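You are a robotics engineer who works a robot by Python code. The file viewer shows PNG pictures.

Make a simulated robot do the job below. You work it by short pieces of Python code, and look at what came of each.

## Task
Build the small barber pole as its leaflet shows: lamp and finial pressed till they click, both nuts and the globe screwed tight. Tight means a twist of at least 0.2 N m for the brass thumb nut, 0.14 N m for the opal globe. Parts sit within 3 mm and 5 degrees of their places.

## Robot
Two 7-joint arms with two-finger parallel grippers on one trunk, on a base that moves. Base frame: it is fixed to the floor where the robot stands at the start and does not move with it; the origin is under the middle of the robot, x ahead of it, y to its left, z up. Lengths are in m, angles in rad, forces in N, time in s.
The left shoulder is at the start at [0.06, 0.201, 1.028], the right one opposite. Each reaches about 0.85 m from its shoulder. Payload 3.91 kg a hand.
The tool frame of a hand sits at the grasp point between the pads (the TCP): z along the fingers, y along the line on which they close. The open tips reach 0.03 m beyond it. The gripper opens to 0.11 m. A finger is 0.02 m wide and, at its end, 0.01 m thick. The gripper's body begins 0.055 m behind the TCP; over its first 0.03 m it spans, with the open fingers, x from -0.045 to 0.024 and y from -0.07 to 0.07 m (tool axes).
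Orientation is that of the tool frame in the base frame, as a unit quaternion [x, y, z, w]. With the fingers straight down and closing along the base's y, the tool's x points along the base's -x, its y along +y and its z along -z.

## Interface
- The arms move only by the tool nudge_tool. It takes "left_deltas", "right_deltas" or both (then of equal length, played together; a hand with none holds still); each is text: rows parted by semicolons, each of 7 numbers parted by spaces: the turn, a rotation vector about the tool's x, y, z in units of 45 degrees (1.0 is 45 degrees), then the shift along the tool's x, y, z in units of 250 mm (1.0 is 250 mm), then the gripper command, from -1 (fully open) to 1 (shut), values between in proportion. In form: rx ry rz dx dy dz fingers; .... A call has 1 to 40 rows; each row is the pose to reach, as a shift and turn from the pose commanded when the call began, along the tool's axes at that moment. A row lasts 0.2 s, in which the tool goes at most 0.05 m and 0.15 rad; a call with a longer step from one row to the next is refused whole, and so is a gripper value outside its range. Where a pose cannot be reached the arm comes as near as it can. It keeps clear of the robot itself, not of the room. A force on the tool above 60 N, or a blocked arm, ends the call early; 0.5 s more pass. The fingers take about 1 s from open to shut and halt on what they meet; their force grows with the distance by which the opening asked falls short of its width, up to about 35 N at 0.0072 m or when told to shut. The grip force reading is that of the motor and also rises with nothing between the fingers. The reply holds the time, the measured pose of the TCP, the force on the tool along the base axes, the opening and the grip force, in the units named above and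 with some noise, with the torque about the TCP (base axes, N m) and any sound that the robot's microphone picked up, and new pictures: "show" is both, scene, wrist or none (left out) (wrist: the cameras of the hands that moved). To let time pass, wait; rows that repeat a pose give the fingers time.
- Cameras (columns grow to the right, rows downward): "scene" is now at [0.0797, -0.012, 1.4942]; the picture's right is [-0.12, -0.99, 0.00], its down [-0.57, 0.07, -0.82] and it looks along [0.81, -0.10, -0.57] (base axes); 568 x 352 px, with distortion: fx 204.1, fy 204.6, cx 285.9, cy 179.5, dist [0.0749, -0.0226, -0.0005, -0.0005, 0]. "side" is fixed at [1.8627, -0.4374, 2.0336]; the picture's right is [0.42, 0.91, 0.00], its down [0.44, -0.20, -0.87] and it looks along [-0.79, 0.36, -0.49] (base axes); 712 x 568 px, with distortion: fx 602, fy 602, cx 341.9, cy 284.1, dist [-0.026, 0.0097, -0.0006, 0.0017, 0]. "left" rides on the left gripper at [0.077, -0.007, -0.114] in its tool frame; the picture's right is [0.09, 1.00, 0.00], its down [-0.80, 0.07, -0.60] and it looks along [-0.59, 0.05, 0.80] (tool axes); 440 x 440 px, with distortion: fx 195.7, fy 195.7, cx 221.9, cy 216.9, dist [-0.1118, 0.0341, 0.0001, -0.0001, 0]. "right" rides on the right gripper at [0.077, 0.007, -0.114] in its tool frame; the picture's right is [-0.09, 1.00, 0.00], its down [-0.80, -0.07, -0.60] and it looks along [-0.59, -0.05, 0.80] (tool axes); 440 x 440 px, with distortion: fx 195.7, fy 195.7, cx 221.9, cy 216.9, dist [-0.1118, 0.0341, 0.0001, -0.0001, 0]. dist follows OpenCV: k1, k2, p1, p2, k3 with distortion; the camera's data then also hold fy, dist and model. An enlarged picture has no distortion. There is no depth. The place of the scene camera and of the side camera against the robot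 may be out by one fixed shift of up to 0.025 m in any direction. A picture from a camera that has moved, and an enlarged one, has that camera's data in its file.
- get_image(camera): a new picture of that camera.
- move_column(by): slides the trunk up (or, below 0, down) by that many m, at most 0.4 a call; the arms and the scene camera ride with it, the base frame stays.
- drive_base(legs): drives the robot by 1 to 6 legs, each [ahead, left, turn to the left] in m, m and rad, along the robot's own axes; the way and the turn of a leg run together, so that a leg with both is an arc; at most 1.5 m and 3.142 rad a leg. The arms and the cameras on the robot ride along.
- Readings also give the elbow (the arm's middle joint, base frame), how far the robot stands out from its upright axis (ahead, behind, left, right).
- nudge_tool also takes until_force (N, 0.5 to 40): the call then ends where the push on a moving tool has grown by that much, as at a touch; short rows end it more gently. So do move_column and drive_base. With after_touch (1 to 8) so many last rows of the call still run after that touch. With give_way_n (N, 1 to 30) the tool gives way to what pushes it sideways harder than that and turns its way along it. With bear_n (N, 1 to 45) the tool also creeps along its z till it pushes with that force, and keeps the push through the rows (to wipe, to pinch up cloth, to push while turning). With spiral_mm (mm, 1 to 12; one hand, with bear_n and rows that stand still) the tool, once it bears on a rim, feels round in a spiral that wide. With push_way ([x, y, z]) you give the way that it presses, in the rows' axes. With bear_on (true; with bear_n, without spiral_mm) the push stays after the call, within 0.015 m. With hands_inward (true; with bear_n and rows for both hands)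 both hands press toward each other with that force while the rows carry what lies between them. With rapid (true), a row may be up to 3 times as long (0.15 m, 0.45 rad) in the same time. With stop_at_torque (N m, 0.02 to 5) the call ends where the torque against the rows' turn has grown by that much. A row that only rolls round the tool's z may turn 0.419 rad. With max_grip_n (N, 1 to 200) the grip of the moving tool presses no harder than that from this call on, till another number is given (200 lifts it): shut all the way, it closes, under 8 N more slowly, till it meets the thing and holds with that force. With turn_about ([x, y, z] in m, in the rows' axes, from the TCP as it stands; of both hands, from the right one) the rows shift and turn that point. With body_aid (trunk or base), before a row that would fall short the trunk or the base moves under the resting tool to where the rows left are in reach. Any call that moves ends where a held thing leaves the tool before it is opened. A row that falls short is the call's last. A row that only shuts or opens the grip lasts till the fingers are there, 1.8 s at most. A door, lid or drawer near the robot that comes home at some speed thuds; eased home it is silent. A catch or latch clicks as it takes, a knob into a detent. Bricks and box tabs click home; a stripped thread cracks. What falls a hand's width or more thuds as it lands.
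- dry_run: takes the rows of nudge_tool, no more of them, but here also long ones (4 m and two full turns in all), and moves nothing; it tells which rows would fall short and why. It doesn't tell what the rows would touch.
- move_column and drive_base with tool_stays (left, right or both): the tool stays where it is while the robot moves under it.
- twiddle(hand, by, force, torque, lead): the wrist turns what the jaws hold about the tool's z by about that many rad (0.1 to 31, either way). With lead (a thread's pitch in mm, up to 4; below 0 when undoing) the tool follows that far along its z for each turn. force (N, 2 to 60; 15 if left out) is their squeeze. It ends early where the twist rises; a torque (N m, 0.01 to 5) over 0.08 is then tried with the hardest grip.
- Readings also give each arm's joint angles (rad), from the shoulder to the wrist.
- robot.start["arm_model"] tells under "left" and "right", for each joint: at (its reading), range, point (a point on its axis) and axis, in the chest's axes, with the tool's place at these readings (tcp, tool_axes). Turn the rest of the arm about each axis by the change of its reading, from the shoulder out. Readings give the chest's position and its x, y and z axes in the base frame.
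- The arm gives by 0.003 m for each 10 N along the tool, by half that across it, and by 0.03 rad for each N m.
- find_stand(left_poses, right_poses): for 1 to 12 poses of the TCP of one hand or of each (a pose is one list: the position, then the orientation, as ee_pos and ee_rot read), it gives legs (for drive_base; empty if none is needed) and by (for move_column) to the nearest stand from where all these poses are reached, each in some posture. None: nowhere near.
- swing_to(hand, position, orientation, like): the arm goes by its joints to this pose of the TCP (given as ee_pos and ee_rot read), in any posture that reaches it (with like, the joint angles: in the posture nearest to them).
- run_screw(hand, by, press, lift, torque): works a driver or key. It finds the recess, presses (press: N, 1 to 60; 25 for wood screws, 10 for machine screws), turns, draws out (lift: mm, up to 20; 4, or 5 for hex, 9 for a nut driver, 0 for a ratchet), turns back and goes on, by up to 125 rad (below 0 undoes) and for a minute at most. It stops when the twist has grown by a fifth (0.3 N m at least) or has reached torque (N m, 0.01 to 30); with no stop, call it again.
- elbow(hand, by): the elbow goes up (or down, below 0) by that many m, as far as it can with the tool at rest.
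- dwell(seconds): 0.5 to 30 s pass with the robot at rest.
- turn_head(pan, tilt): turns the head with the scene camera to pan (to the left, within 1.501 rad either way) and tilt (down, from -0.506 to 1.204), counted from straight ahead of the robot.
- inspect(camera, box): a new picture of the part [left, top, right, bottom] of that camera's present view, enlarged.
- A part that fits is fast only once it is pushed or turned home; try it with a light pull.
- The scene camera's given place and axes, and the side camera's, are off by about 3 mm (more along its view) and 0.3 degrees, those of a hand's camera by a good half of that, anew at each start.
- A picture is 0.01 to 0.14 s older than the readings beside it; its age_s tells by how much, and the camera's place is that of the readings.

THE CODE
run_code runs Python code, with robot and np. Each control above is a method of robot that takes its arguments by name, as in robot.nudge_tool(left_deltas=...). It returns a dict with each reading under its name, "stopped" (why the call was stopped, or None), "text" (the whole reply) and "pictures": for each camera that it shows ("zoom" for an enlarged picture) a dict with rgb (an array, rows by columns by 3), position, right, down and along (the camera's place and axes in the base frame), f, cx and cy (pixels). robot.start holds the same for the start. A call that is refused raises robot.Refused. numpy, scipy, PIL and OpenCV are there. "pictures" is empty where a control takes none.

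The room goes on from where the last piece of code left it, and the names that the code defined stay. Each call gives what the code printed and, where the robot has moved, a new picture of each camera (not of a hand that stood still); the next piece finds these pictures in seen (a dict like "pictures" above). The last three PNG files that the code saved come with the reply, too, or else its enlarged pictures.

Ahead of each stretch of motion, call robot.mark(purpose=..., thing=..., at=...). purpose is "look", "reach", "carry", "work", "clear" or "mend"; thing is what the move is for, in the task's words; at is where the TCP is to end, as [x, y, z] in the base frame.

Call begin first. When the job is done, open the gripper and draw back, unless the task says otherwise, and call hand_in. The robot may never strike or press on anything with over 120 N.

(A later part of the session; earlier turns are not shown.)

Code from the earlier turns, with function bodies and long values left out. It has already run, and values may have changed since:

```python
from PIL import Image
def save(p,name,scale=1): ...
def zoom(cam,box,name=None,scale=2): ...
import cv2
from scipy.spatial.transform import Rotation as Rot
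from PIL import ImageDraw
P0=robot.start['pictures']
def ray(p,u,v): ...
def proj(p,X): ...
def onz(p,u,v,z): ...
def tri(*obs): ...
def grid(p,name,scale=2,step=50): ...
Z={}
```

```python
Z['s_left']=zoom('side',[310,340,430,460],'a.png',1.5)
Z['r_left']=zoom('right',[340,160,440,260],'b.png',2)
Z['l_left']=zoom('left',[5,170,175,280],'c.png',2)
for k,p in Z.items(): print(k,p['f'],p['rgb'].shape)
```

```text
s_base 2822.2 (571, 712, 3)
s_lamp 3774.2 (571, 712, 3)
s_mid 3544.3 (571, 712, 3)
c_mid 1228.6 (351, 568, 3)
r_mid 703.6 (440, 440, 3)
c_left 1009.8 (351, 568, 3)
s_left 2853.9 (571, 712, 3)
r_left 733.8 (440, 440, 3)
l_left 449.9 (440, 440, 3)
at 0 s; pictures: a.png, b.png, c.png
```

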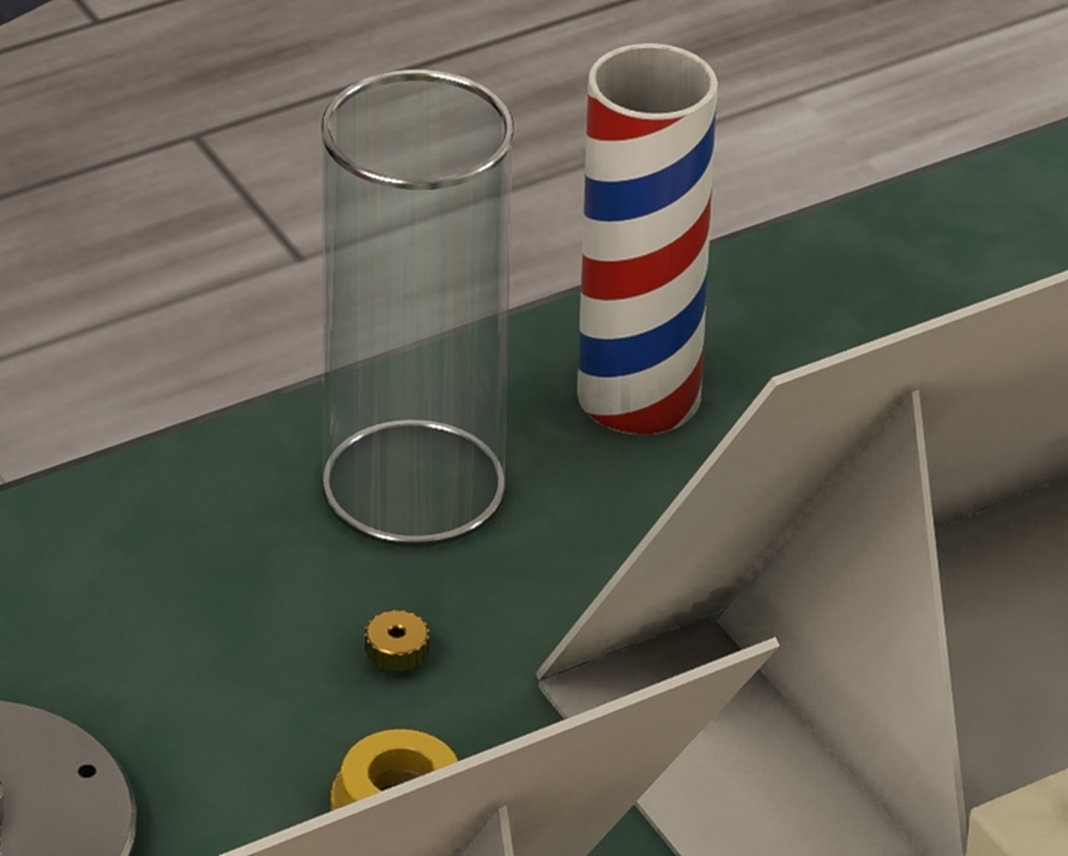

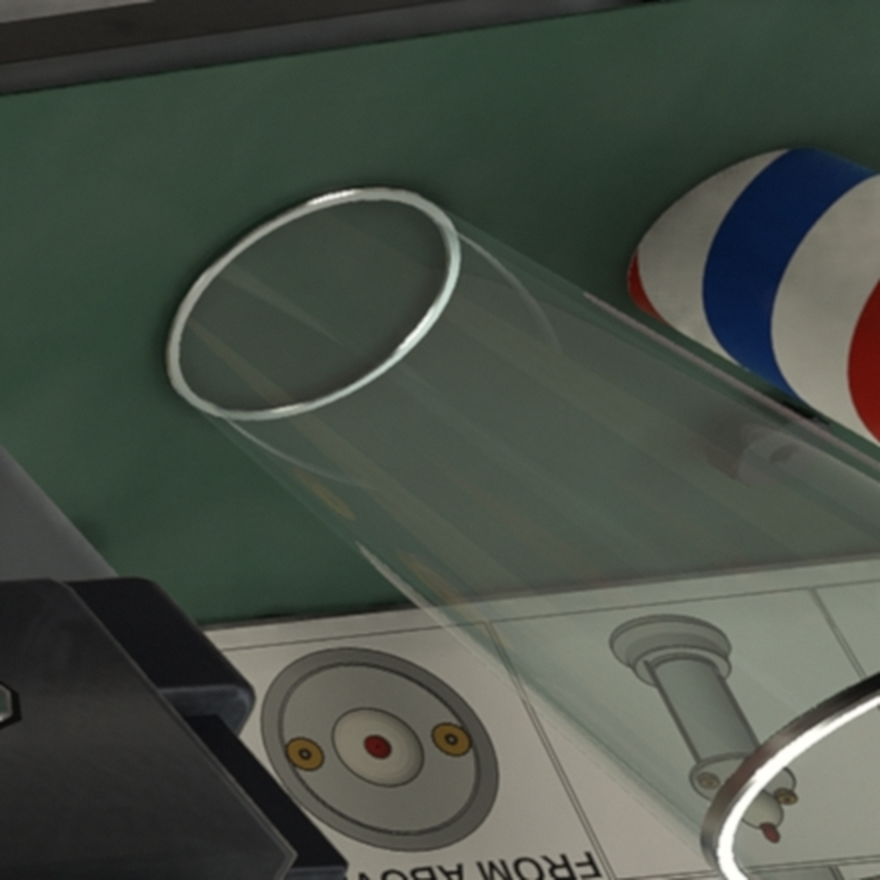

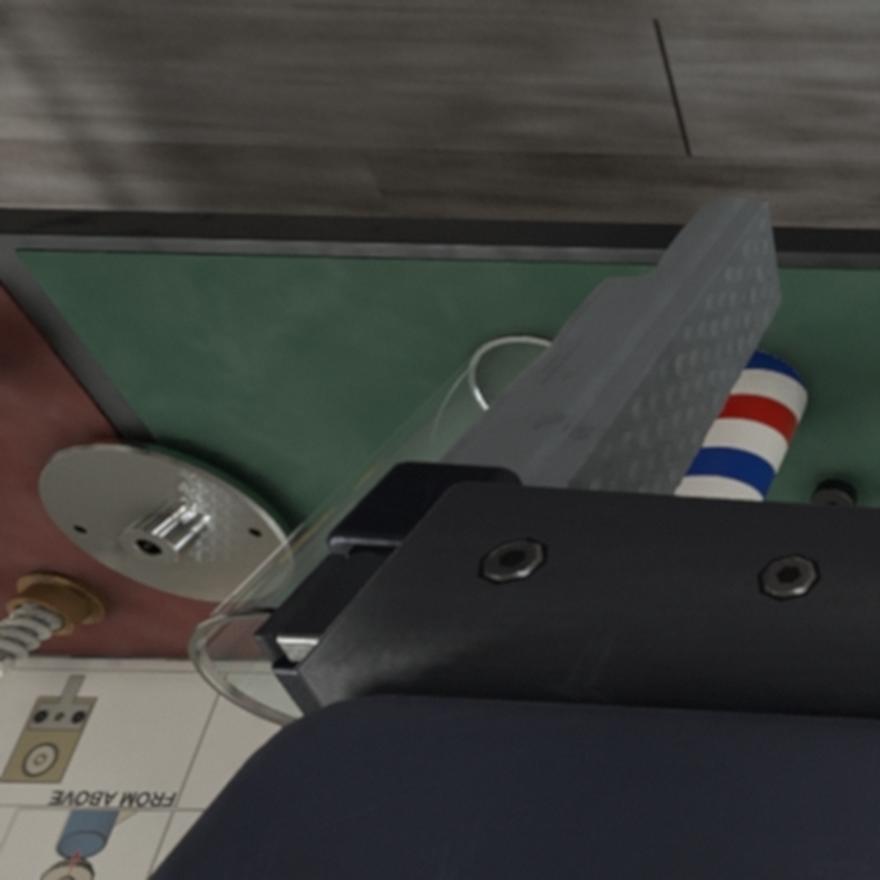

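```python
def O(key,u,v,s=None):
    p=Z[key] if isinstance(key,str) else key
    if s is None: s=1.5 if p['rgb'].shape[1]==712 else 2
    return (p,(u+.5)/s-.5,(v+.5)/s-.5)
F={
'nutR':[O('s_base',500,383),O('c_mid',981,413),O('r_mid',99,461)],
'globe_c':[O('s_mid',270.5,222),O('c_mid',466,445),O('r_mid',663.5,434)],
'globe_tip':[O('s_mid',262.5,128),O('c_mid',471,363),O('r_mid',678.5,508)],
'plate_hub':[O('s_mid',579,452),O('c_mid',247,207),O('l_left',149,546)],
'plate_hL':[O('s_mid',732.5,427.5),O('c_mid',105.5,253),O('l_left',255,533)],
'plate_hR':[O('s_mid',425,544),O('c_mid',387.5,215),O('l_left',80,529)],
'nutL':[O('s_left',397,631),O('c_left',821.5,301)],
'wheel':[O('s_left',400,768),O('c_left',911,159)],
'glass_bot':[O('s_left',414,481),O('c_left',668,523),O('r_left',314,303)],
'glass_top':[O('s_left',418,129),O('c_left',565,185)],
'drum_top':[O('s_left',652.5,82),O('c_left',210,281)],
'redcorner':[O('c_mid',353,695),O('r_mid',794,183)],
'greencorner':[O('s_mid',412,155),O('r_mid',864,174),O('l_left',17,250)],
}
for k,o in F.items(): print(k,*tri(*o))
```

```text
nutR [ 0.5901 -0.3006  0.8232] [0.0017 0.0072 0.0074]
globe_c [ 0.5771 -0.1218  0.8497] [0.0016 0.0068 0.0073]
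globe_tip [ 0.5764 -0.1218  0.8882] [0.002  0.0077 0.0083]
plate_hub [ 0.7018 -0.0627  0.8369] [0.0013 0.006  0.0064]
plate_hL [ 0.699  -0.0109  0.8235] [0.0012 0.0054 0.0058]
plate_hR [ 0.7052 -0.1147  0.8234] [0.0014 0.0057 0.0059]
nutL [0.6835 0.1315 0.8285] [0. 0.]
wheel [0.7584 0.0971 0.8343] [0.0002 0.0002]
glass_bot [0.5846 0.1848 0.8088] [0.002  0.0076 0.0084]
glass_top [0.5896 0.1844 0.9995] [0.0002 0.0002]
drum_top [0.5775 0.3    0.9808] [0.0005 0.0005]
redcorner [ 0.5131 -0.0802  0.8203] [0.0067 0.0067]
greencorner [ 0.5156 -0.057   0.8032] [0.0028 0.0032 0.0014]
at 0 s; pictures: none, as the robot has not moved
```

```python
Z['s_lh']=zoom('side',[360,225,440,295],'a.png',1.5)
Z['s_rh']=zoom('side',[170,295,250,360],'b.png',1.5)
Z['c_rh']=zoom('scene',[290,195,380,250],'c.png',2)
```

```text
at 0 s; pictures: a.png, b.png, c.png
```

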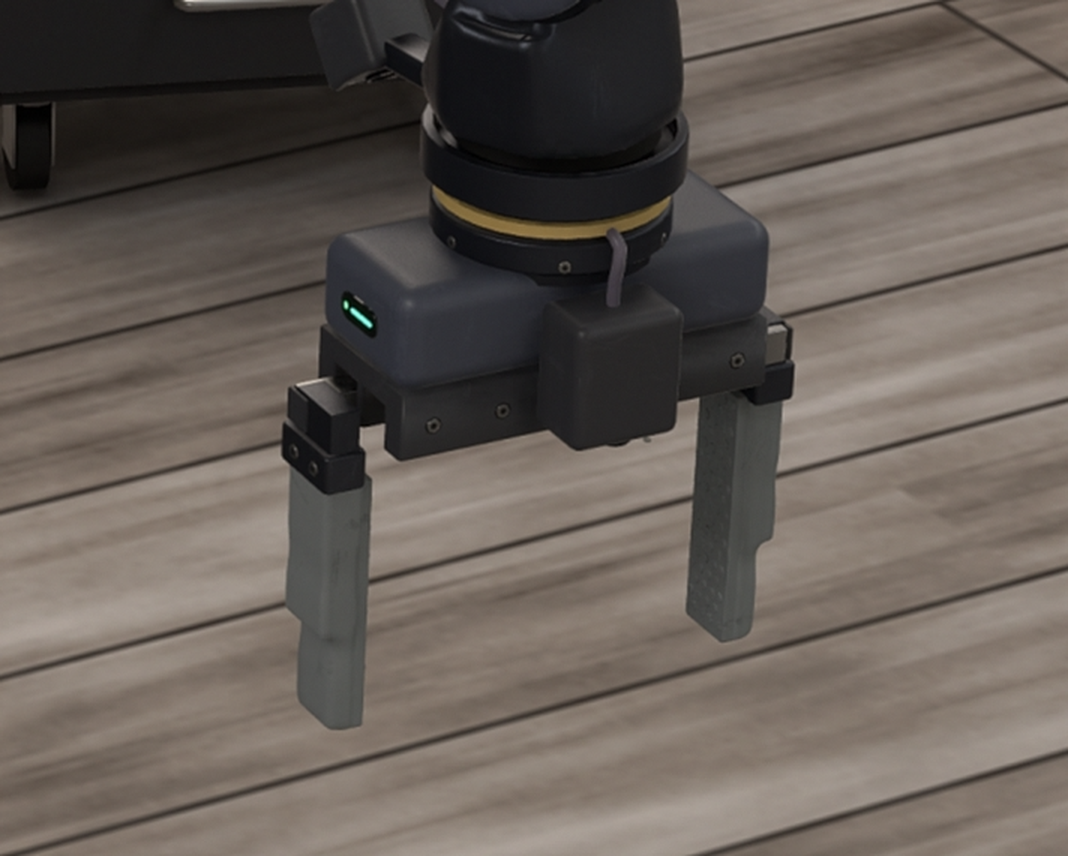

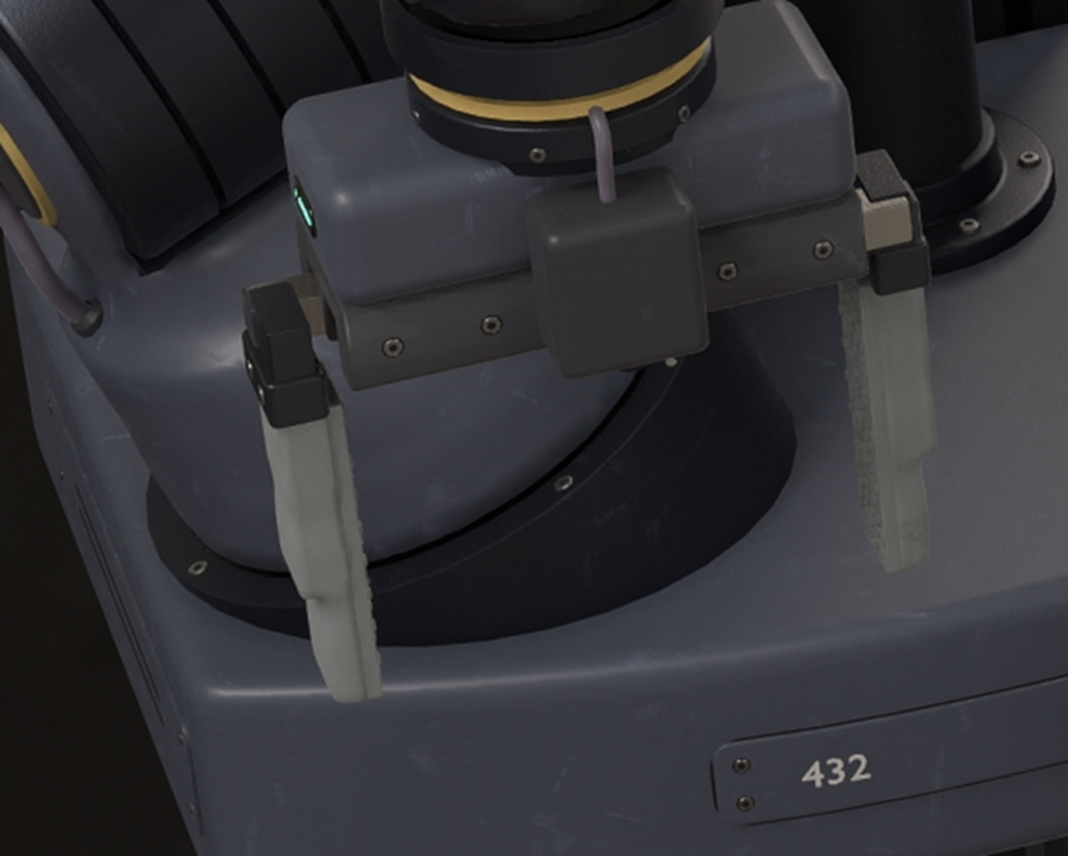

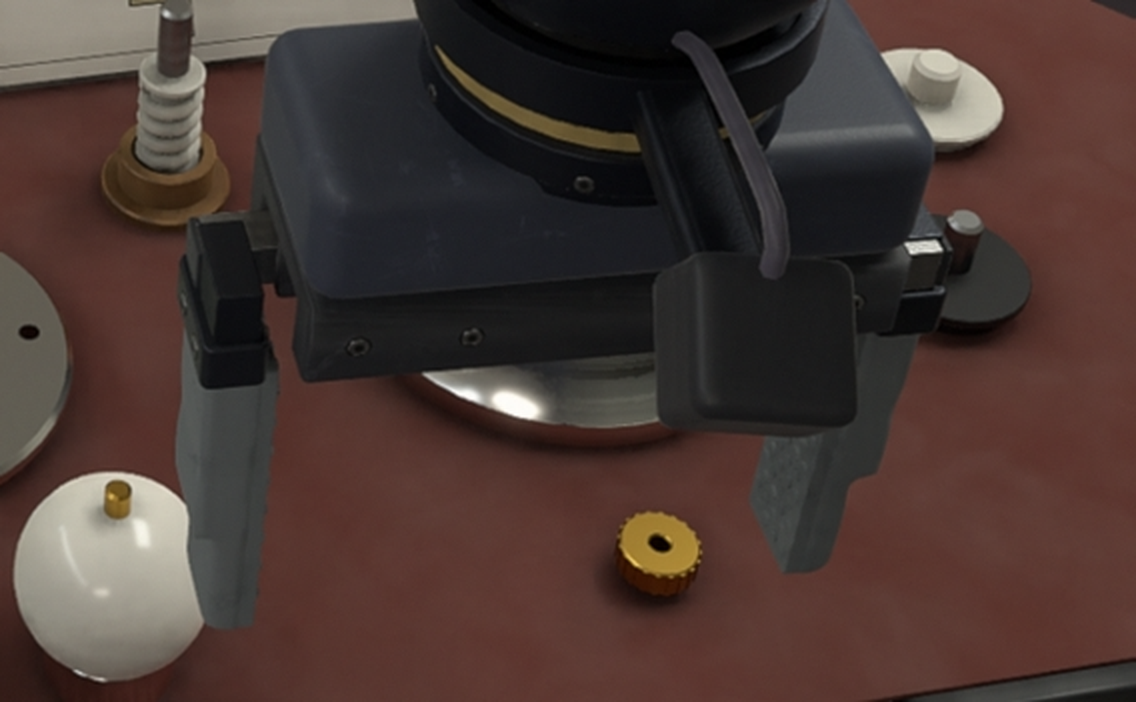

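```python
Z['r_self']=zoom('right',[85,130,365,300],'a.png',2.5)
Z['l_self']=zoom('left',[80,130,360,300],'b.png',2.5)
S0={k:v for k,v in robot.start.items() if k not in('pictures','text','arm_model')}
print(S0)
```

```text
{'stopped': None, 't': 0.0, 'left_ee_pos': [0.3394, 0.467, 1.0952], 'left_ee_rot': [0.0, 1.0, 0.0, -0.001], 'left_force': [0.2, 0.2, 0.3], 'left_ft_torque': [-0.01, 0.0, 0.01], 'left_gripper_width': 0.1099, 'left_finger_force': 0.0, 'left_joint angles': [0.543, 0.021, 0.033, 1.518, -0.307, 1.433, -0.494], 'left_elbow': [0.0642, 0.3255, 1.3441], 'right_ee_pos': [0.4111, -0.1708, 1.074], 'right_ee_rot': [0.001, 1.0, 0.0, -0.002], 'right_force': [0.5, 0.2, -0.2], 'right_ft_torque': [-0.01, 0.02, -0.01], 'right_gripper_width': 0.1099, 'right_finger_force': 0.0, 'right_joint angles': [-0.195, 0.222, 0.143, 1.689, -0.368, 1.368, 0.438], 'right_elbow': [0.1313, -0.3007, 1.342], 'trunk travel left (down, up)': [-0.472, 0.118], 'robot x, y, heading': [-0.0003, 0.0013, -0.007], 'stands out': [0.461, 0.287, 0.538, 0.372], 'chest position': [0.0001, 0.0008, 1.0284], 'chest axes': [[1.0, 0.0, -0.0012], [0.0, 1.0, -0.0005], [0.0012, 0.0005, 1.0]], 'head pan, tilt': [-0.119, 0.609]}
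at 0 s; pictures: a.png, b.png
```

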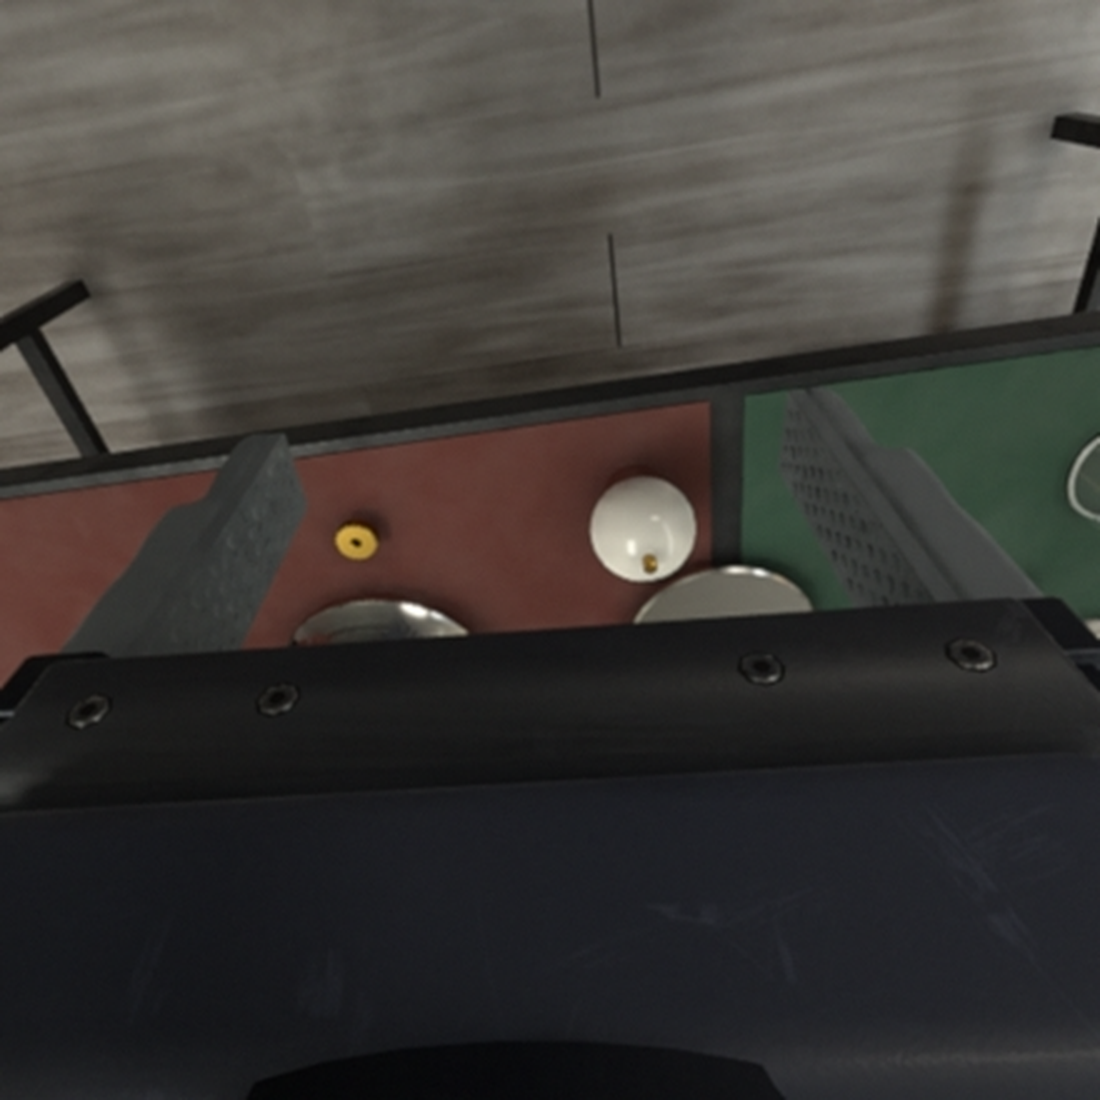

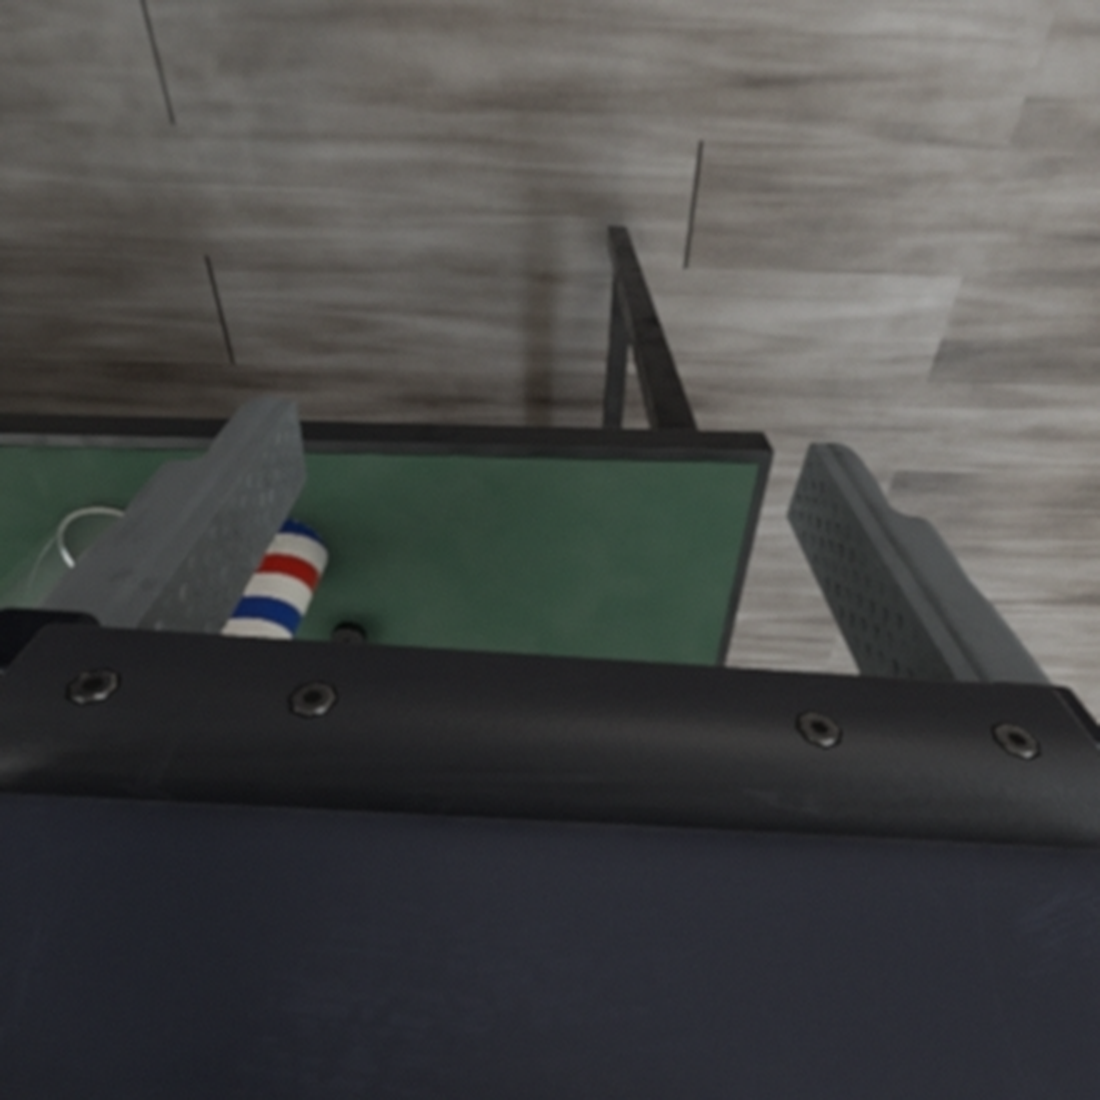

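```python
from scipy.optimize import least_squares
def camname(key): return {'s':'side','c':'scene','r':'right','l':'left'}[key[0]]
for k in Z: Z[k]['cam']=camname(k); Z[k]['key']=k
def zoom(cam,box,name=None,scale=None,key=None):
    r=robot.inspect(camera=cam,box=[int(round(b)) for b in box]); z=r['pictures']['zoom']; z['cam']=cam
    if scale is None: scale=1.5 if cam=='side' else 2
    if name: save(z,name,scale)
    if key: Z[key]=z; z['key']=key
    return z
def pose(st,h): return np.array(st[h+'_ee_pos']),Rot.from_quat(st[h+'_ee_rot']).as_matrix()
PL,PR=pose(S0,'left'),pose(S0,'right')
TO=[] # tool obs: (obs,pose,kind,sx,sy,sigma_px)
def addscr(key,ps,sx,pts,s=None):
    for (kind,sy),pt in zip([('o',-1),('i',-1),('i',1),('o',1)],pts):
        if pt: TO.append((O(key,*pt,s),ps,kind,sx,sy,0.7))
addscr('r_self',PR,1,[(89,711),(278,699),(762,667),(971,654)],2.5)
addscr('l_self',PL,1,[(93,686),(313,698),(819,729),(1016,740)],2.5)
addscr('c_rh',PR,1,[None,None,(472,337),(358,347)])
addscr('s_rh',PR,-1,[(392,347),(491,325),(728,271),(823,249)])
addscr('s_lh',PL,-1,[(433,426),(502.5,411),None,(737,360)])
for key,ps,sx,a,b,s in [('s_lh',PL,-1,(346,728),(736,638),None),('s_rh',PR,-1,(359,700),(908,568),None),('c_rh',PR,1,(806,571),(229,628),None),('r_self',PR,1,(266,434),(809,389),2.5),('l_self',PL,1,(274,398),(828,444),2.5)]:
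    TO.append((O(key,*a,s),ps,'t',sx,-1,1.5)); TO.append((O(key,*b,s),ps,'t',sx,1,1.5))
F['cap_pin']=[O('s_base',150.5,673),O('c_rh',964,221)]
F['greenL']=[O('l_self',757,464,2.5),O('s_left',0,0)]; del F['greenL']
CAMS=['scene','side','left','right']
CAL={'s':np.zeros(3),**{c:np.zeros(6) for c in CAMS}}
def fix(p,cal=None):
    cal=cal or CAL
    c=p['cam']; e=cal[c]
    R=np.stack([p['right'],p['down'],p['along']],1); U,_,V=np.linalg.svd(R); R=U@V
    R2=R@Rot.from_rotvec(e[3:]).as_matrix()
    q=dict(p); q['position']=np.array(p['position'])+R@e[:3]+(cal['s'] if c in('scene','side') else 0)
    q['right'],q['down'],q['along']=R2.T
    return q
KN=[] # known coordinates: (name,axis,value,sigma)
EQ=[] # (name1,name2,axis,diff,sigma)
def bundle(verbose=True,sig=None):
    global CAL,LM,TP
    names=list(F); X0=np.array([tri(*F[n])[0] for n in names])
    x0=np.r_[np.zeros(27),[.02,.05,.03,-.062,.01,.06,.03],X0.ravel()]
    def un(x): return {'s':x[:3],**{c:x[3+6*i:9+6*i] for i,c in enumerate(CAMS)}},x[27:34],dict(zip(names,x[34:].reshape(-1,3)))
    def res(x,show=False):
        cal,tp,L=un(x); r=[cal['s']/.015]; cache={}
        def fx(p):
            if id(p) not in cache: cache[id(p)]=fix(p,cal)
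            return cache[id(p)]
        for c in CAMS:
            k=1 if c in('scene','side') else .55
            r.append(cal[c]/(k*np.array([.002,.002,.004,.0035,.0035,.0035])))
        r.append((tp[4:]-[.009,.0595,.0295])/[.001,.001,.0007])
        for n in names:
            for p,u,v in F[n]:
                q=fx(p); dist=np.linalg.norm(L[n]-q['position']); s=np.hypot(0.6,0.0003*p['f']/dist)
                e=(proj(q,L[n])-[u,v]); r.append(e/s)
                if show: print(n,p.get('key'),e.round(1),(e*dist/p['f']*1000).round(1))
        for (p,u,v),(t,R),kind,sx,sy,s in TO:
            X={'o':[sx*tp[0],sy*tp[1],tp[3]],'i':[sx*tp[0],sy*tp[2],tp[3]],'t':[sx*tp[4],sy*tp[5],tp[6]]}[kind]
            q=fx(p); W=t+R@X; dist=np.linalg.norm(W-q['position']); s=np.hypot(s,0.0002*p['f']/dist)
            e=proj(q,W)-[u,v]; r.append(e/s)
            if show: print('tool',kind,p.get('key'),e.round(1))
        for n,a,v,s in KN: r.append([(L[n][a]-v)/s])
        for n,m,a,v,s in EQ: r.append([(L[n][a]-L[m][a]-v)/s])
        return np.concatenate(r)
    o=least_squares(res,x0,x_scale=.001,loss='soft_l1',f_scale=2)
    CAL,TP,LM=un(o.x)
    if verbose>1: res(o.x,True)
    cov=np.linalg.inv(o.jac.T@o.jac); sd=np.sqrt(np.diag(cov))[34:].reshape(-1,3)
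    if verbose:
        print('cost',o.cost,CAL,TP)
        for n,s in zip(names,sd): print(n,LM[n],(s*1000).round(1))
EQ+=[('nutL','nutR',2,0,.0004),('plate_hL','plate_hR',2,0,.0003),('redcorner','greencorner',2,0,.0004),('glass_bot','glass_top',0,0,.0007),('glass_bot','glass_top',1,0,.0007)]
bundle(2)
```

```text
nutR s_base [-0.2 -0.2] [-0.1 -0.1]
nutR c_mid [-0.2  0.1] [-0.1  0. ]
nutR r_mid [-0.   0.3] [-0.   0.2]
globe_c s_mid [ 0.5 -0.1] [ 0.3 -0. ]
globe_c c_mid [ 0.3 -0.6] [ 0.2 -0.4]
globe_c r_mid [-0.2 -0.6] [-0.1 -0.4]
globe_tip s_mid [-0.3  0.1] [-0.1  0.1]
globe_tip c_mid [0.4 0.9] [0.2 0.6]
globe_tip r_mid [0.7 1. ] [0.4 0.6]
plate_hub s_mid [-0. -0.] [-0. -0.]
plate_hub c_mid [0.1 0.3] [0.  0.2]
plate_hub l_left [0.  0.3] [0.  0.6]
plate_hL s_mid [ 0.1 -0.1] [ 0.  -0.1]
plate_hL c_mid [ 0.2 -0.3] [ 0.1 -0.2]
plate_hL l_left [ 0.2 -0.4] [ 0.3 -0.6]
plate_hR s_mid [-0.2 -0.1] [-0.1 -0.1]
plate_hR c_mid [ 0.  -0.1] [ 0.  -0.1]
plate_hR l_left [ 0.2 -0.1] [ 0.5 -0.1]
nutL s_left [-0.   0.3] [-0.   0.2]
nutL c_left [-0.1  0.2] [-0.1  0.2]
wheel s_left [-0.2  0.1] [-0.1  0. ]
wheel c_left [-0.2 -0.1] [-0.2 -0.1]
glass_bot s_left [ 0.  -0.3] [ 0.  -0.2]
glass_bot c_left [-0.4  0.1] [-0.3  0.1]
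glass_bot r_left [-0.4  0.2] [-0.3  0.1]
glass_top s_left [ 0.  -0.1] [ 0. -0.]
glass_top c_left [-0.   0.1] [-0.   0.1]
drum_top s_left [ 0.1 -0.1] [ 0.1 -0.1]
drum_top c_left [0.1 0.1] [0.1 0. ]
redcorner c_mid [-0.1 -0.2] [-0.  -0.1]
redcorner r_mid [-0.  -0.2] [-0.  -0.1]
greencorner s_mid [-0.1  0.7] [-0.   0.4]
greencorner r_mid [ 0.7 -0.1] [ 0.4 -0.1]
greencorner l_left [-0.4  0. ] [-0.7  0. ]
cap_pin s_base [0.1 0. ] [0.1 0. ]
cap_pin c_rh [ 0.1 -0. ] [ 0.1 -0. ]
tool o r_self [-0.2 -0.5]
tool i r_self [-0.1 -0.4]
tool i r_self [-0.1  0.4]
tool o r_self [-0.   0.4]
tool o l_self [ 0.1 -0.5]
tool i l_self [-0.2  0. ]
tool i l_self [-0.2 -0.1]
tool o l_self [-0.   0.3]
tool i c_rh [-0.2 -0.1]
tool o c_rh [ 0.2 -0.2]
tool o s_rh [ 0. -0.]
tool i s_rh [-0.1 -0.2]
tool i s_rh [-0.3  0.2]
tool o s_rh [0.2 0.5]
tool o s_lh [-0.1 -0.3]
tool i s_lh [-0.  -0.3]
tool o s_lh [0.2 0.2]
tool t s_lh [-0.2  0.3]
tool t s_lh [-0.1  0.4]
tool t s_rh [ 0.9 -0.4]
tool t s_rh [ 0.1 -0.5]
tool t c_rh [-1.4  0.8]
tool t c_rh [ 0.4 -0.1]
tool t r_self [-0.5 -0.1]
tool t r_self [0.7 0. ]
tool t l_self [0.2 0.4]
tool t l_self [1.2 0.2]
cost 11.387851341960605 {'s': array([-0.0063, -0.002 , -0.0075]), 'scene': array([-0.0005,  0.0004, -0.0002, -0.0037, -0.0006, -0.0011]), 'side': array([-0.0005,  0.    , -0.0014,  0.0006,  0.0001,  0.    ]), 'left': array([-0.0003, -0.0009,  0.    ,  0.0011,  0.0004,  0.0004]), 'right': array([ 0.0002,  0.001 , -0.0009, -0.0018,  0.0003,  0.0017])} [ 0.0228  0.046   0.0253 -0.0647  0.0089  0.0605  0.0296]
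nutR [ 0.5867 -0.302   0.8184] [0.6 0.4 1. ]
globe_c [ 0.5733 -0.1229  0.8451] [0.6 0.4 1. ]
globe_tip [ 0.5726 -0.1229  0.8838] [0.6 0.3 0.9]
plate_hub [ 0.6966 -0.064   0.8313] [0.6 0.5 1. ]
plate_hL [ 0.6936 -0.0122  0.8177] [0.6 0.5 1. ]
plate_hR [ 0.7    -0.116   0.8177] [0.6 0.4 1. ]
nutL [0.674  0.1308 0.8185] [0.7 0.6 1. ]
wheel [0.7489 0.0963 0.8243] [0.8 0.7 1.1]
glass_bot [0.5801 0.1835 0.8053] [0.6 0.6 1. ]
glass_top [0.5802 0.1834 0.9906] [0.6 0.6 1. ]
drum_top [0.5682 0.2992 0.9718] [0.7 0.7 1. ]
redcorner [ 0.5167 -0.0793  0.8025] [0.7 0.4 1.1]
greencorner [ 0.5158 -0.0585  0.8025] [0.6 0.4 1. ]
cap_pin [ 0.6953 -0.4476  0.8377] [0.8 0.5 1.1]
at 0 s; pictures: none, as the robot has not moved
```

```python
ZT=0.8035
def W(key,u,v,z,s=None):
    p,u,v=O(key,u,v,s); return onz(fix(p),u,v,z)
def T(*obs): return tri(*[(fix(p),u,v) for p,u,v in obs])
def H(key,u,v,xy,s=None):
    p,u,v=O(key,u,v,s); o,d=ray(fix(p),u,v); t=(np.array(xy[:2])-o[:2])@d[:2]/(d[:2]@d[:2]); X=o+t*d
    return X[2],np.linalg.norm(X[:2]-xy[:2])
def fitc(obs,z=None,xy=None,z0=0.85):
    R=[ray(fix(p),u,v) for p,u,v in obs]
    def pts(zz): return np.array([o+d*(zz-o[2])/d[2] for o,d in R])[:,:2]
    P=pts(z or z0); c=P.mean(0)
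    def res(x):
        r=list(np.linalg.norm(pts(x[2])-x[:2],axis=1)-x[3])
        if z is not None: r.append((x[2]-z)*100)
        if xy is not None: r+=list((x[:2]-np.array(xy[:2]))*3)
        return r
    o=least_squares(res,[*c,z or z0,np.linalg.norm(P-c,axis=1).mean()],x_scale=.001)
    return o.x,round(np.sqrt(np.mean(o.fun**2))*1000,2)
def Os(key,pts,s=None): return [O(key,*q,s) for q in pts]
print('base foot',fitc(Os('s_base',[(400,782),(450,808),(540,822),(620,810),(690,775)])+Os('c_mid',[(780,290),(850,314),(920,321),(980,316)])+Os('r_mid',[(30,585),(130,561),(230,574),(310,617)]),z=ZT))
print('base top',fitc(Os('s_base',[(373,585),(400,650),(470,689),(560,695),(650,665),(710,605),(730,540),(660,440),(570,426),(470,452)]),z=.855))
print('ring out',fitc(Os('s_base',[(421,560),(450,615),(530,637),(610,617),(665,565),(675,520),(640,468),(570,453),(480,473)]),z=.86))
print('plate',fitc(Os('s_mid',[(369,510),(400,420),(480,362),(600,339),(720,370),(793,480)])+Os('c_mid',[(67,258),(120,155),(250,110),(370,150),(428,240)])))
print('glass top',fitc(Os('s_left',[(322,128),(418,69),(514,128),(418,190)])+Os('c_left',[(442,205),(520,273),(640,235),(688,160),(600,98),(490,133)])))
print('drum top',fitc(Os('s_left',[(588,80),(650,43),(717,83),(655,121)])+Os('c_left',[(119,303),(175,345),(270,310),(301,258),(245,217),(160,245)])))
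print('drum in',fitc(Os('s_left',[(596,80),(650,48),(709,83),(655,115)]),z=.9718))
print('wheel top',fitc(Os('c_left',[(859,166),(885,132),(920,123),(963,152),(940,185),(900,195)]),z=.8243))
print('wheel hole',fitc(Os('c_left',[(883,162),(912,139),(940,156),(908,179)]),z=.8243))
print('wheel bot',fitc(Os('c_left',[(860,212),(880,228),(910,232),(945,221),(970,198)]),z=ZT))
print('nut',fitc(Os('c_rh',[(617,540),(655,512),(702,548),(663,578)]),z=.8184))
print('cap',fitc(Os('s_base',[(82,732),(110,683),(180,659),(240,703),(210,757),(140,781)]),xy=LM['cap_pin']))
print('lampfoot',fitc(Os('s_lamp',[(497,548),(530,581),(590,598),(640,590),(662,565)]),z=ZT))
print('finial foot',fitc(Os('s_lamp',[(294,440),(303,455),(325,462),(345,458),(353,447)]),z=ZT))
Z['s_leaf']=zoom('side',[200,330,560,568],'a.png',key='s_leaf'); zoom('scene',[90,125,335,250],'b.png',key='c_leaf');
```

```text
base foot (array([ 0.7158, -0.3075,  0.8035,  0.076 ]), np.float64(1.03))
base top (array([ 0.7185, -0.3071,  0.855 ,  0.0635]), np.float64(1.08))
ring out (array([ 0.7157, -0.308 ,  0.86  ,  0.0444]), np.float64(0.84))
plate (array([ 0.6961, -0.0639,  0.8155,  0.0656]), np.float64(0.61))
glass top (array([0.5811, 0.183 , 0.9916, 0.0401]), np.float64(0.84))
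drum top (array([0.5686, 0.2988, 0.9724, 0.0277]), np.float64(0.42))
drum in (array([0.5677, 0.2994, 0.9718, 0.024 ]), np.float64(0.19))
wheel top (array([0.7491, 0.096 , 0.8243, 0.0229]), np.float64(0.28))
wheel hole (array([0.749 , 0.0959, 0.8243, 0.0128]), np.float64(0.03))
wheel bot (array([0.751 , 0.097 , 0.8035, 0.0271]), np.float64(0.2))
nut (array([ 0.5858, -0.3016,  0.8184,  0.0132]), np.float64(0.07))
cap (array([ 0.6953, -0.4476,  0.8145,  0.0274]), np.float64(0.32))
lampfoot (array([0.9811, 0.5266, 0.8035, 0.0247]), np.float64(0.25))
finial foot (array([0.9204, 0.4835, 0.8035, 0.0086]), np.float64(0.22))
at 0 s; pictures: a.png, b.png
```

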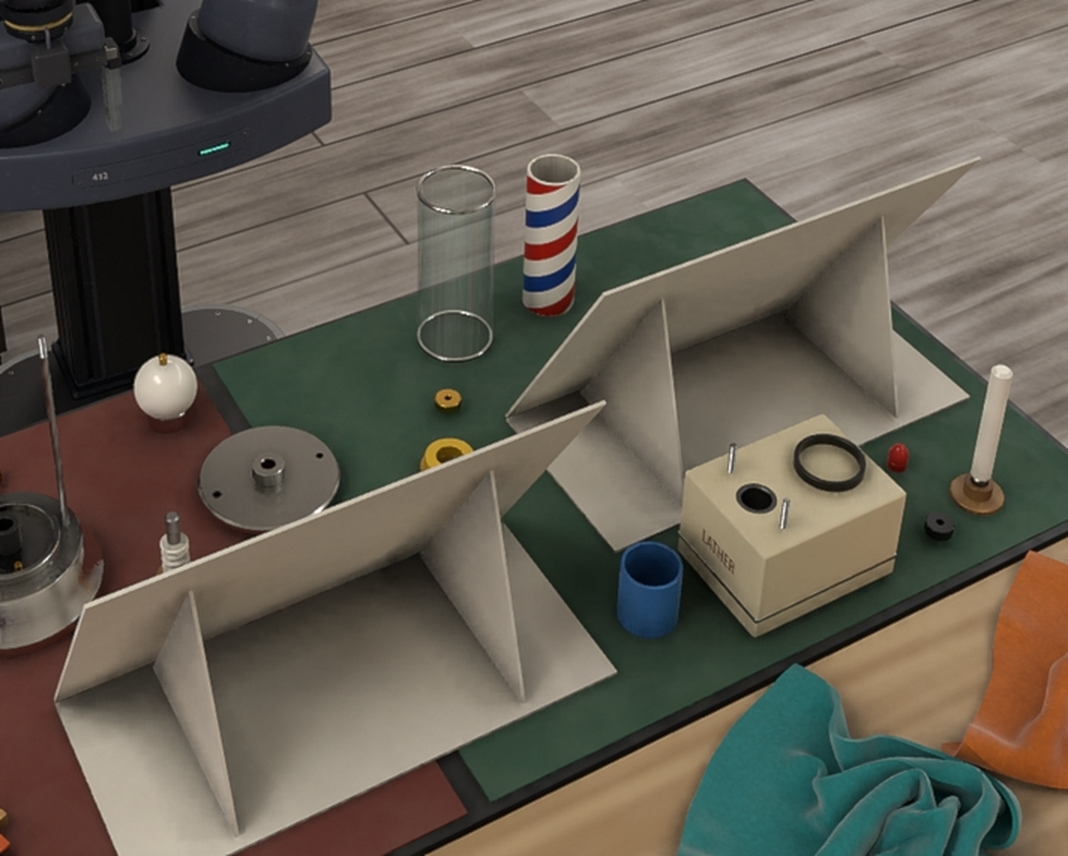

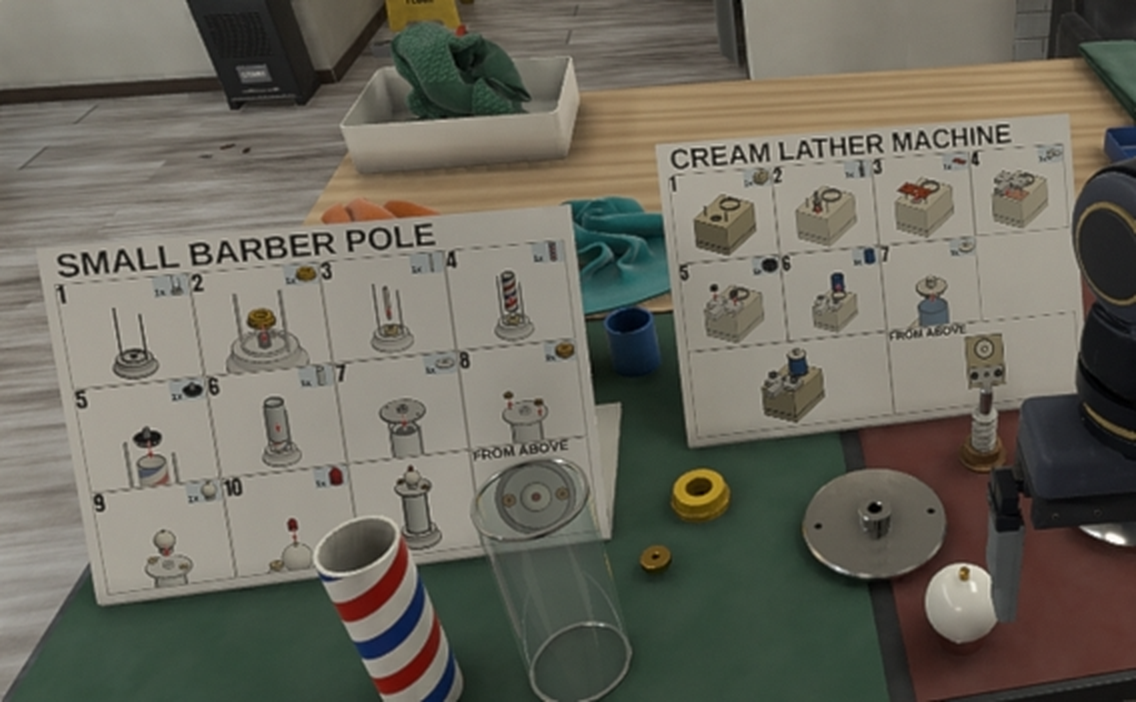

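```python
print('leaf1 TL',T(O('s_leaf',978,158),O('c_leaf',37,248)))
print('leaf1 TR',T(O('s_leaf',604,292),O('c_leaf',569,205)))
print('leaf1 BR',T(O('s_leaf',506,416),O('c_leaf',612,537)))
print('leaf1 BL',W('c_leaf',98,604,ZT),'back',W('s_leaf',969,398,ZT),W('s_leaf',616,551,ZT))
print('leaf2 TL',T(O('s_leaf',605,401),O('c_leaf',656,143)))
print('leaf2 TR',T(O('s_leaf',85,604),O('c_leaf',1068,114)))
print('leaf2 BL',W('c_leaf',690,446,ZT),'BR',W('s_leaf',55,701,ZT))
print('latherbox',W('s_leaf',756,635,ZT),W('s_leaf',892,571,ZT),W('s_leaf',680,548,ZT),H('s_leaf',905,494,W('s_leaf',892,571,ZT)))
lamp=np.array([.9811,.5266]); fin=np.array([.9204,.4835]); B=np.array([.7158,-.3075])
print('lamp top',H('s_lamp',660,132,lamp),'lamp glass bottom',H('s_lamp',592,468,lamp),'holder top',H('s_lamp',586,491,lamp), 'foot top',H('s_lamp',579,527,lamp))
print('finial top',H('s_lamp',331,374,fin))
print('lamp dia',68/1.5/3774.2*np.linalg.norm(np.r_[lamp,.95]-Z['s_lamp']['position'])*.93)
print('socket top',H('s_base',543,504,B),'socket bot',H('s_base',550,554,B),'ring',H('s_base',548,545,B))
for z in(.855,.86): print('rod feet',W('s_base',405,609,z),W('s_base',689,509,z))
for z in(1.05,1.06,1.07,1.08): print('rod tips',W('s_base',326,154,z),W('s_base',630,56,z))
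print('spindle',T(O('s_mid',290,608),O('c_rh',179,6)))
Q=[0,1,0,0]
print(robot.find_stand(left_poses=[[.981,.527,.95]+Q,[.981,.527,1.2]+Q,[.92,.4835,.836]+Q]))
print(robot.find_stand(right_poses=[[.716,-.3075,1.25]+Q,[.749,.096,.84]+Q,[.695,-.448,.85]+Q]))
print(robot.find_stand(left_poses=[[.716,-.3075,1.25]+Q,[.749,.096,.84]+Q,[.568,.3,.95]+Q]))
print(robot.find_stand(left_poses=[[.981,.527,.95]+Q,[.981,.527,1.2]+Q,[.92,.4835,.836]+Q,[.716,-.3075,1.25]+Q,[.716,-.3075,1.0]+Q]))
```

```text
leaf1 TL (array([0.8338, 0.6023, 1.0686]), array([0.0009, 0.0009]))
leaf1 TR (array([0.8587, 0.1858, 1.069 ]), array([0.0001, 0.0001]))
leaf1 BR (array([0.7109, 0.1749, 0.8085]), array([0.0009, 0.0009]))
leaf1 BL [0.6893 0.5993 0.8035] back [0.8748 0.6069 0.8035] [0.8996 0.19   0.8035]
leaf2 TL (array([0.9742, 0.1206, 1.0701]), array([0.0001, 0.0001]))
leaf2 TR (array([ 0.9981, -0.2969,  1.0691]), array([0.0001, 0.0001]))
leaf2 BL [0.8295 0.1118 0.8035] BR [ 0.8465 -0.3059  0.8035]
latherbox [1.0294 0.2514 0.8035] [1.0211 0.3999 0.8035] [0.9205 0.2439 0.8035] (np.float64(0.8962496819884198), np.float64(0.0007909669719449011))
lamp top (np.float64(0.9565070307986911), np.float64(0.0003276531665761349)) lamp glass bottom (np.float64(0.8302005341513357), np.float64(0.0008403224929445814)) holder top (np.float64(0.8210515244822332), np.float64(0.0005199224460293226)) foot top (np.float64(0.8068837198661776), np.float64(0.0006521863277213297))
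finial top (np.float64(0.8299578436409321), np.float64(0.0009942692773850243))
lamp dia 0.01895941677549427
socket top (np.float64(0.8788858412810607), np.float64(0.0004891765873019144)) socket bot (np.float64(0.8540514620135915), np.float64(0.0008035333688923589)) ring (np.float64(0.8586347251811624), np.float64(0.0009996252965372814))
rod feet [ 0.7204 -0.361   0.855 ] [ 0.7166 -0.2574  0.855 ]
rod feet [ 0.7252 -0.3614  0.86  ] [ 0.7214 -0.2582  0.86  ]
rod tips [ 0.7013 -0.3583  1.05  ] [ 0.6951 -0.2532  1.05  ]
rod tips [ 0.7131 -0.3591  1.06  ] [ 0.707  -0.2552  1.06  ]
rod tips [ 0.7249 -0.36    1.07  ] [ 0.7189 -0.2571  1.07  ]
rod tips [ 0.7368 -0.3608  1.08  ] [ 0.7308 -0.259   1.08  ]
spindle (array([ 0.7789, -0.1792,  0.8927]), array([0.0006, 0.0006]))
{'stopped': None, 'text': 'legs: [[0.3, 0.3, 0.0], [0.0, 0.0, -0.524]]\nby: 0.1', 'legs': [[0.3, 0.3, 0.0], [0.0, 0.0, -0.524]], 'by': 0.1, 'pictures': {}}
{'stopped': None, 'text': 'legs: [[0.3, 0.0, 0.0]]\nby: 0.1', 'legs': [[0.3, 0.0, 0.0]], 'by': 0.1, 'pictures': {}}
{'stopped': None, 'text': 'legs: [[0.3, -0.3, 0.0]]\nby: 0.1', 'legs': [[0.3, -0.3, 0.0]], 'by': 0.1, 'pictures': {}}
{'stopped': None, 'text': 'legs: None\nby: None', 'legs': None, 'by': None, 'pictures': {}}
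at 0 s; pictures: scene, side
```

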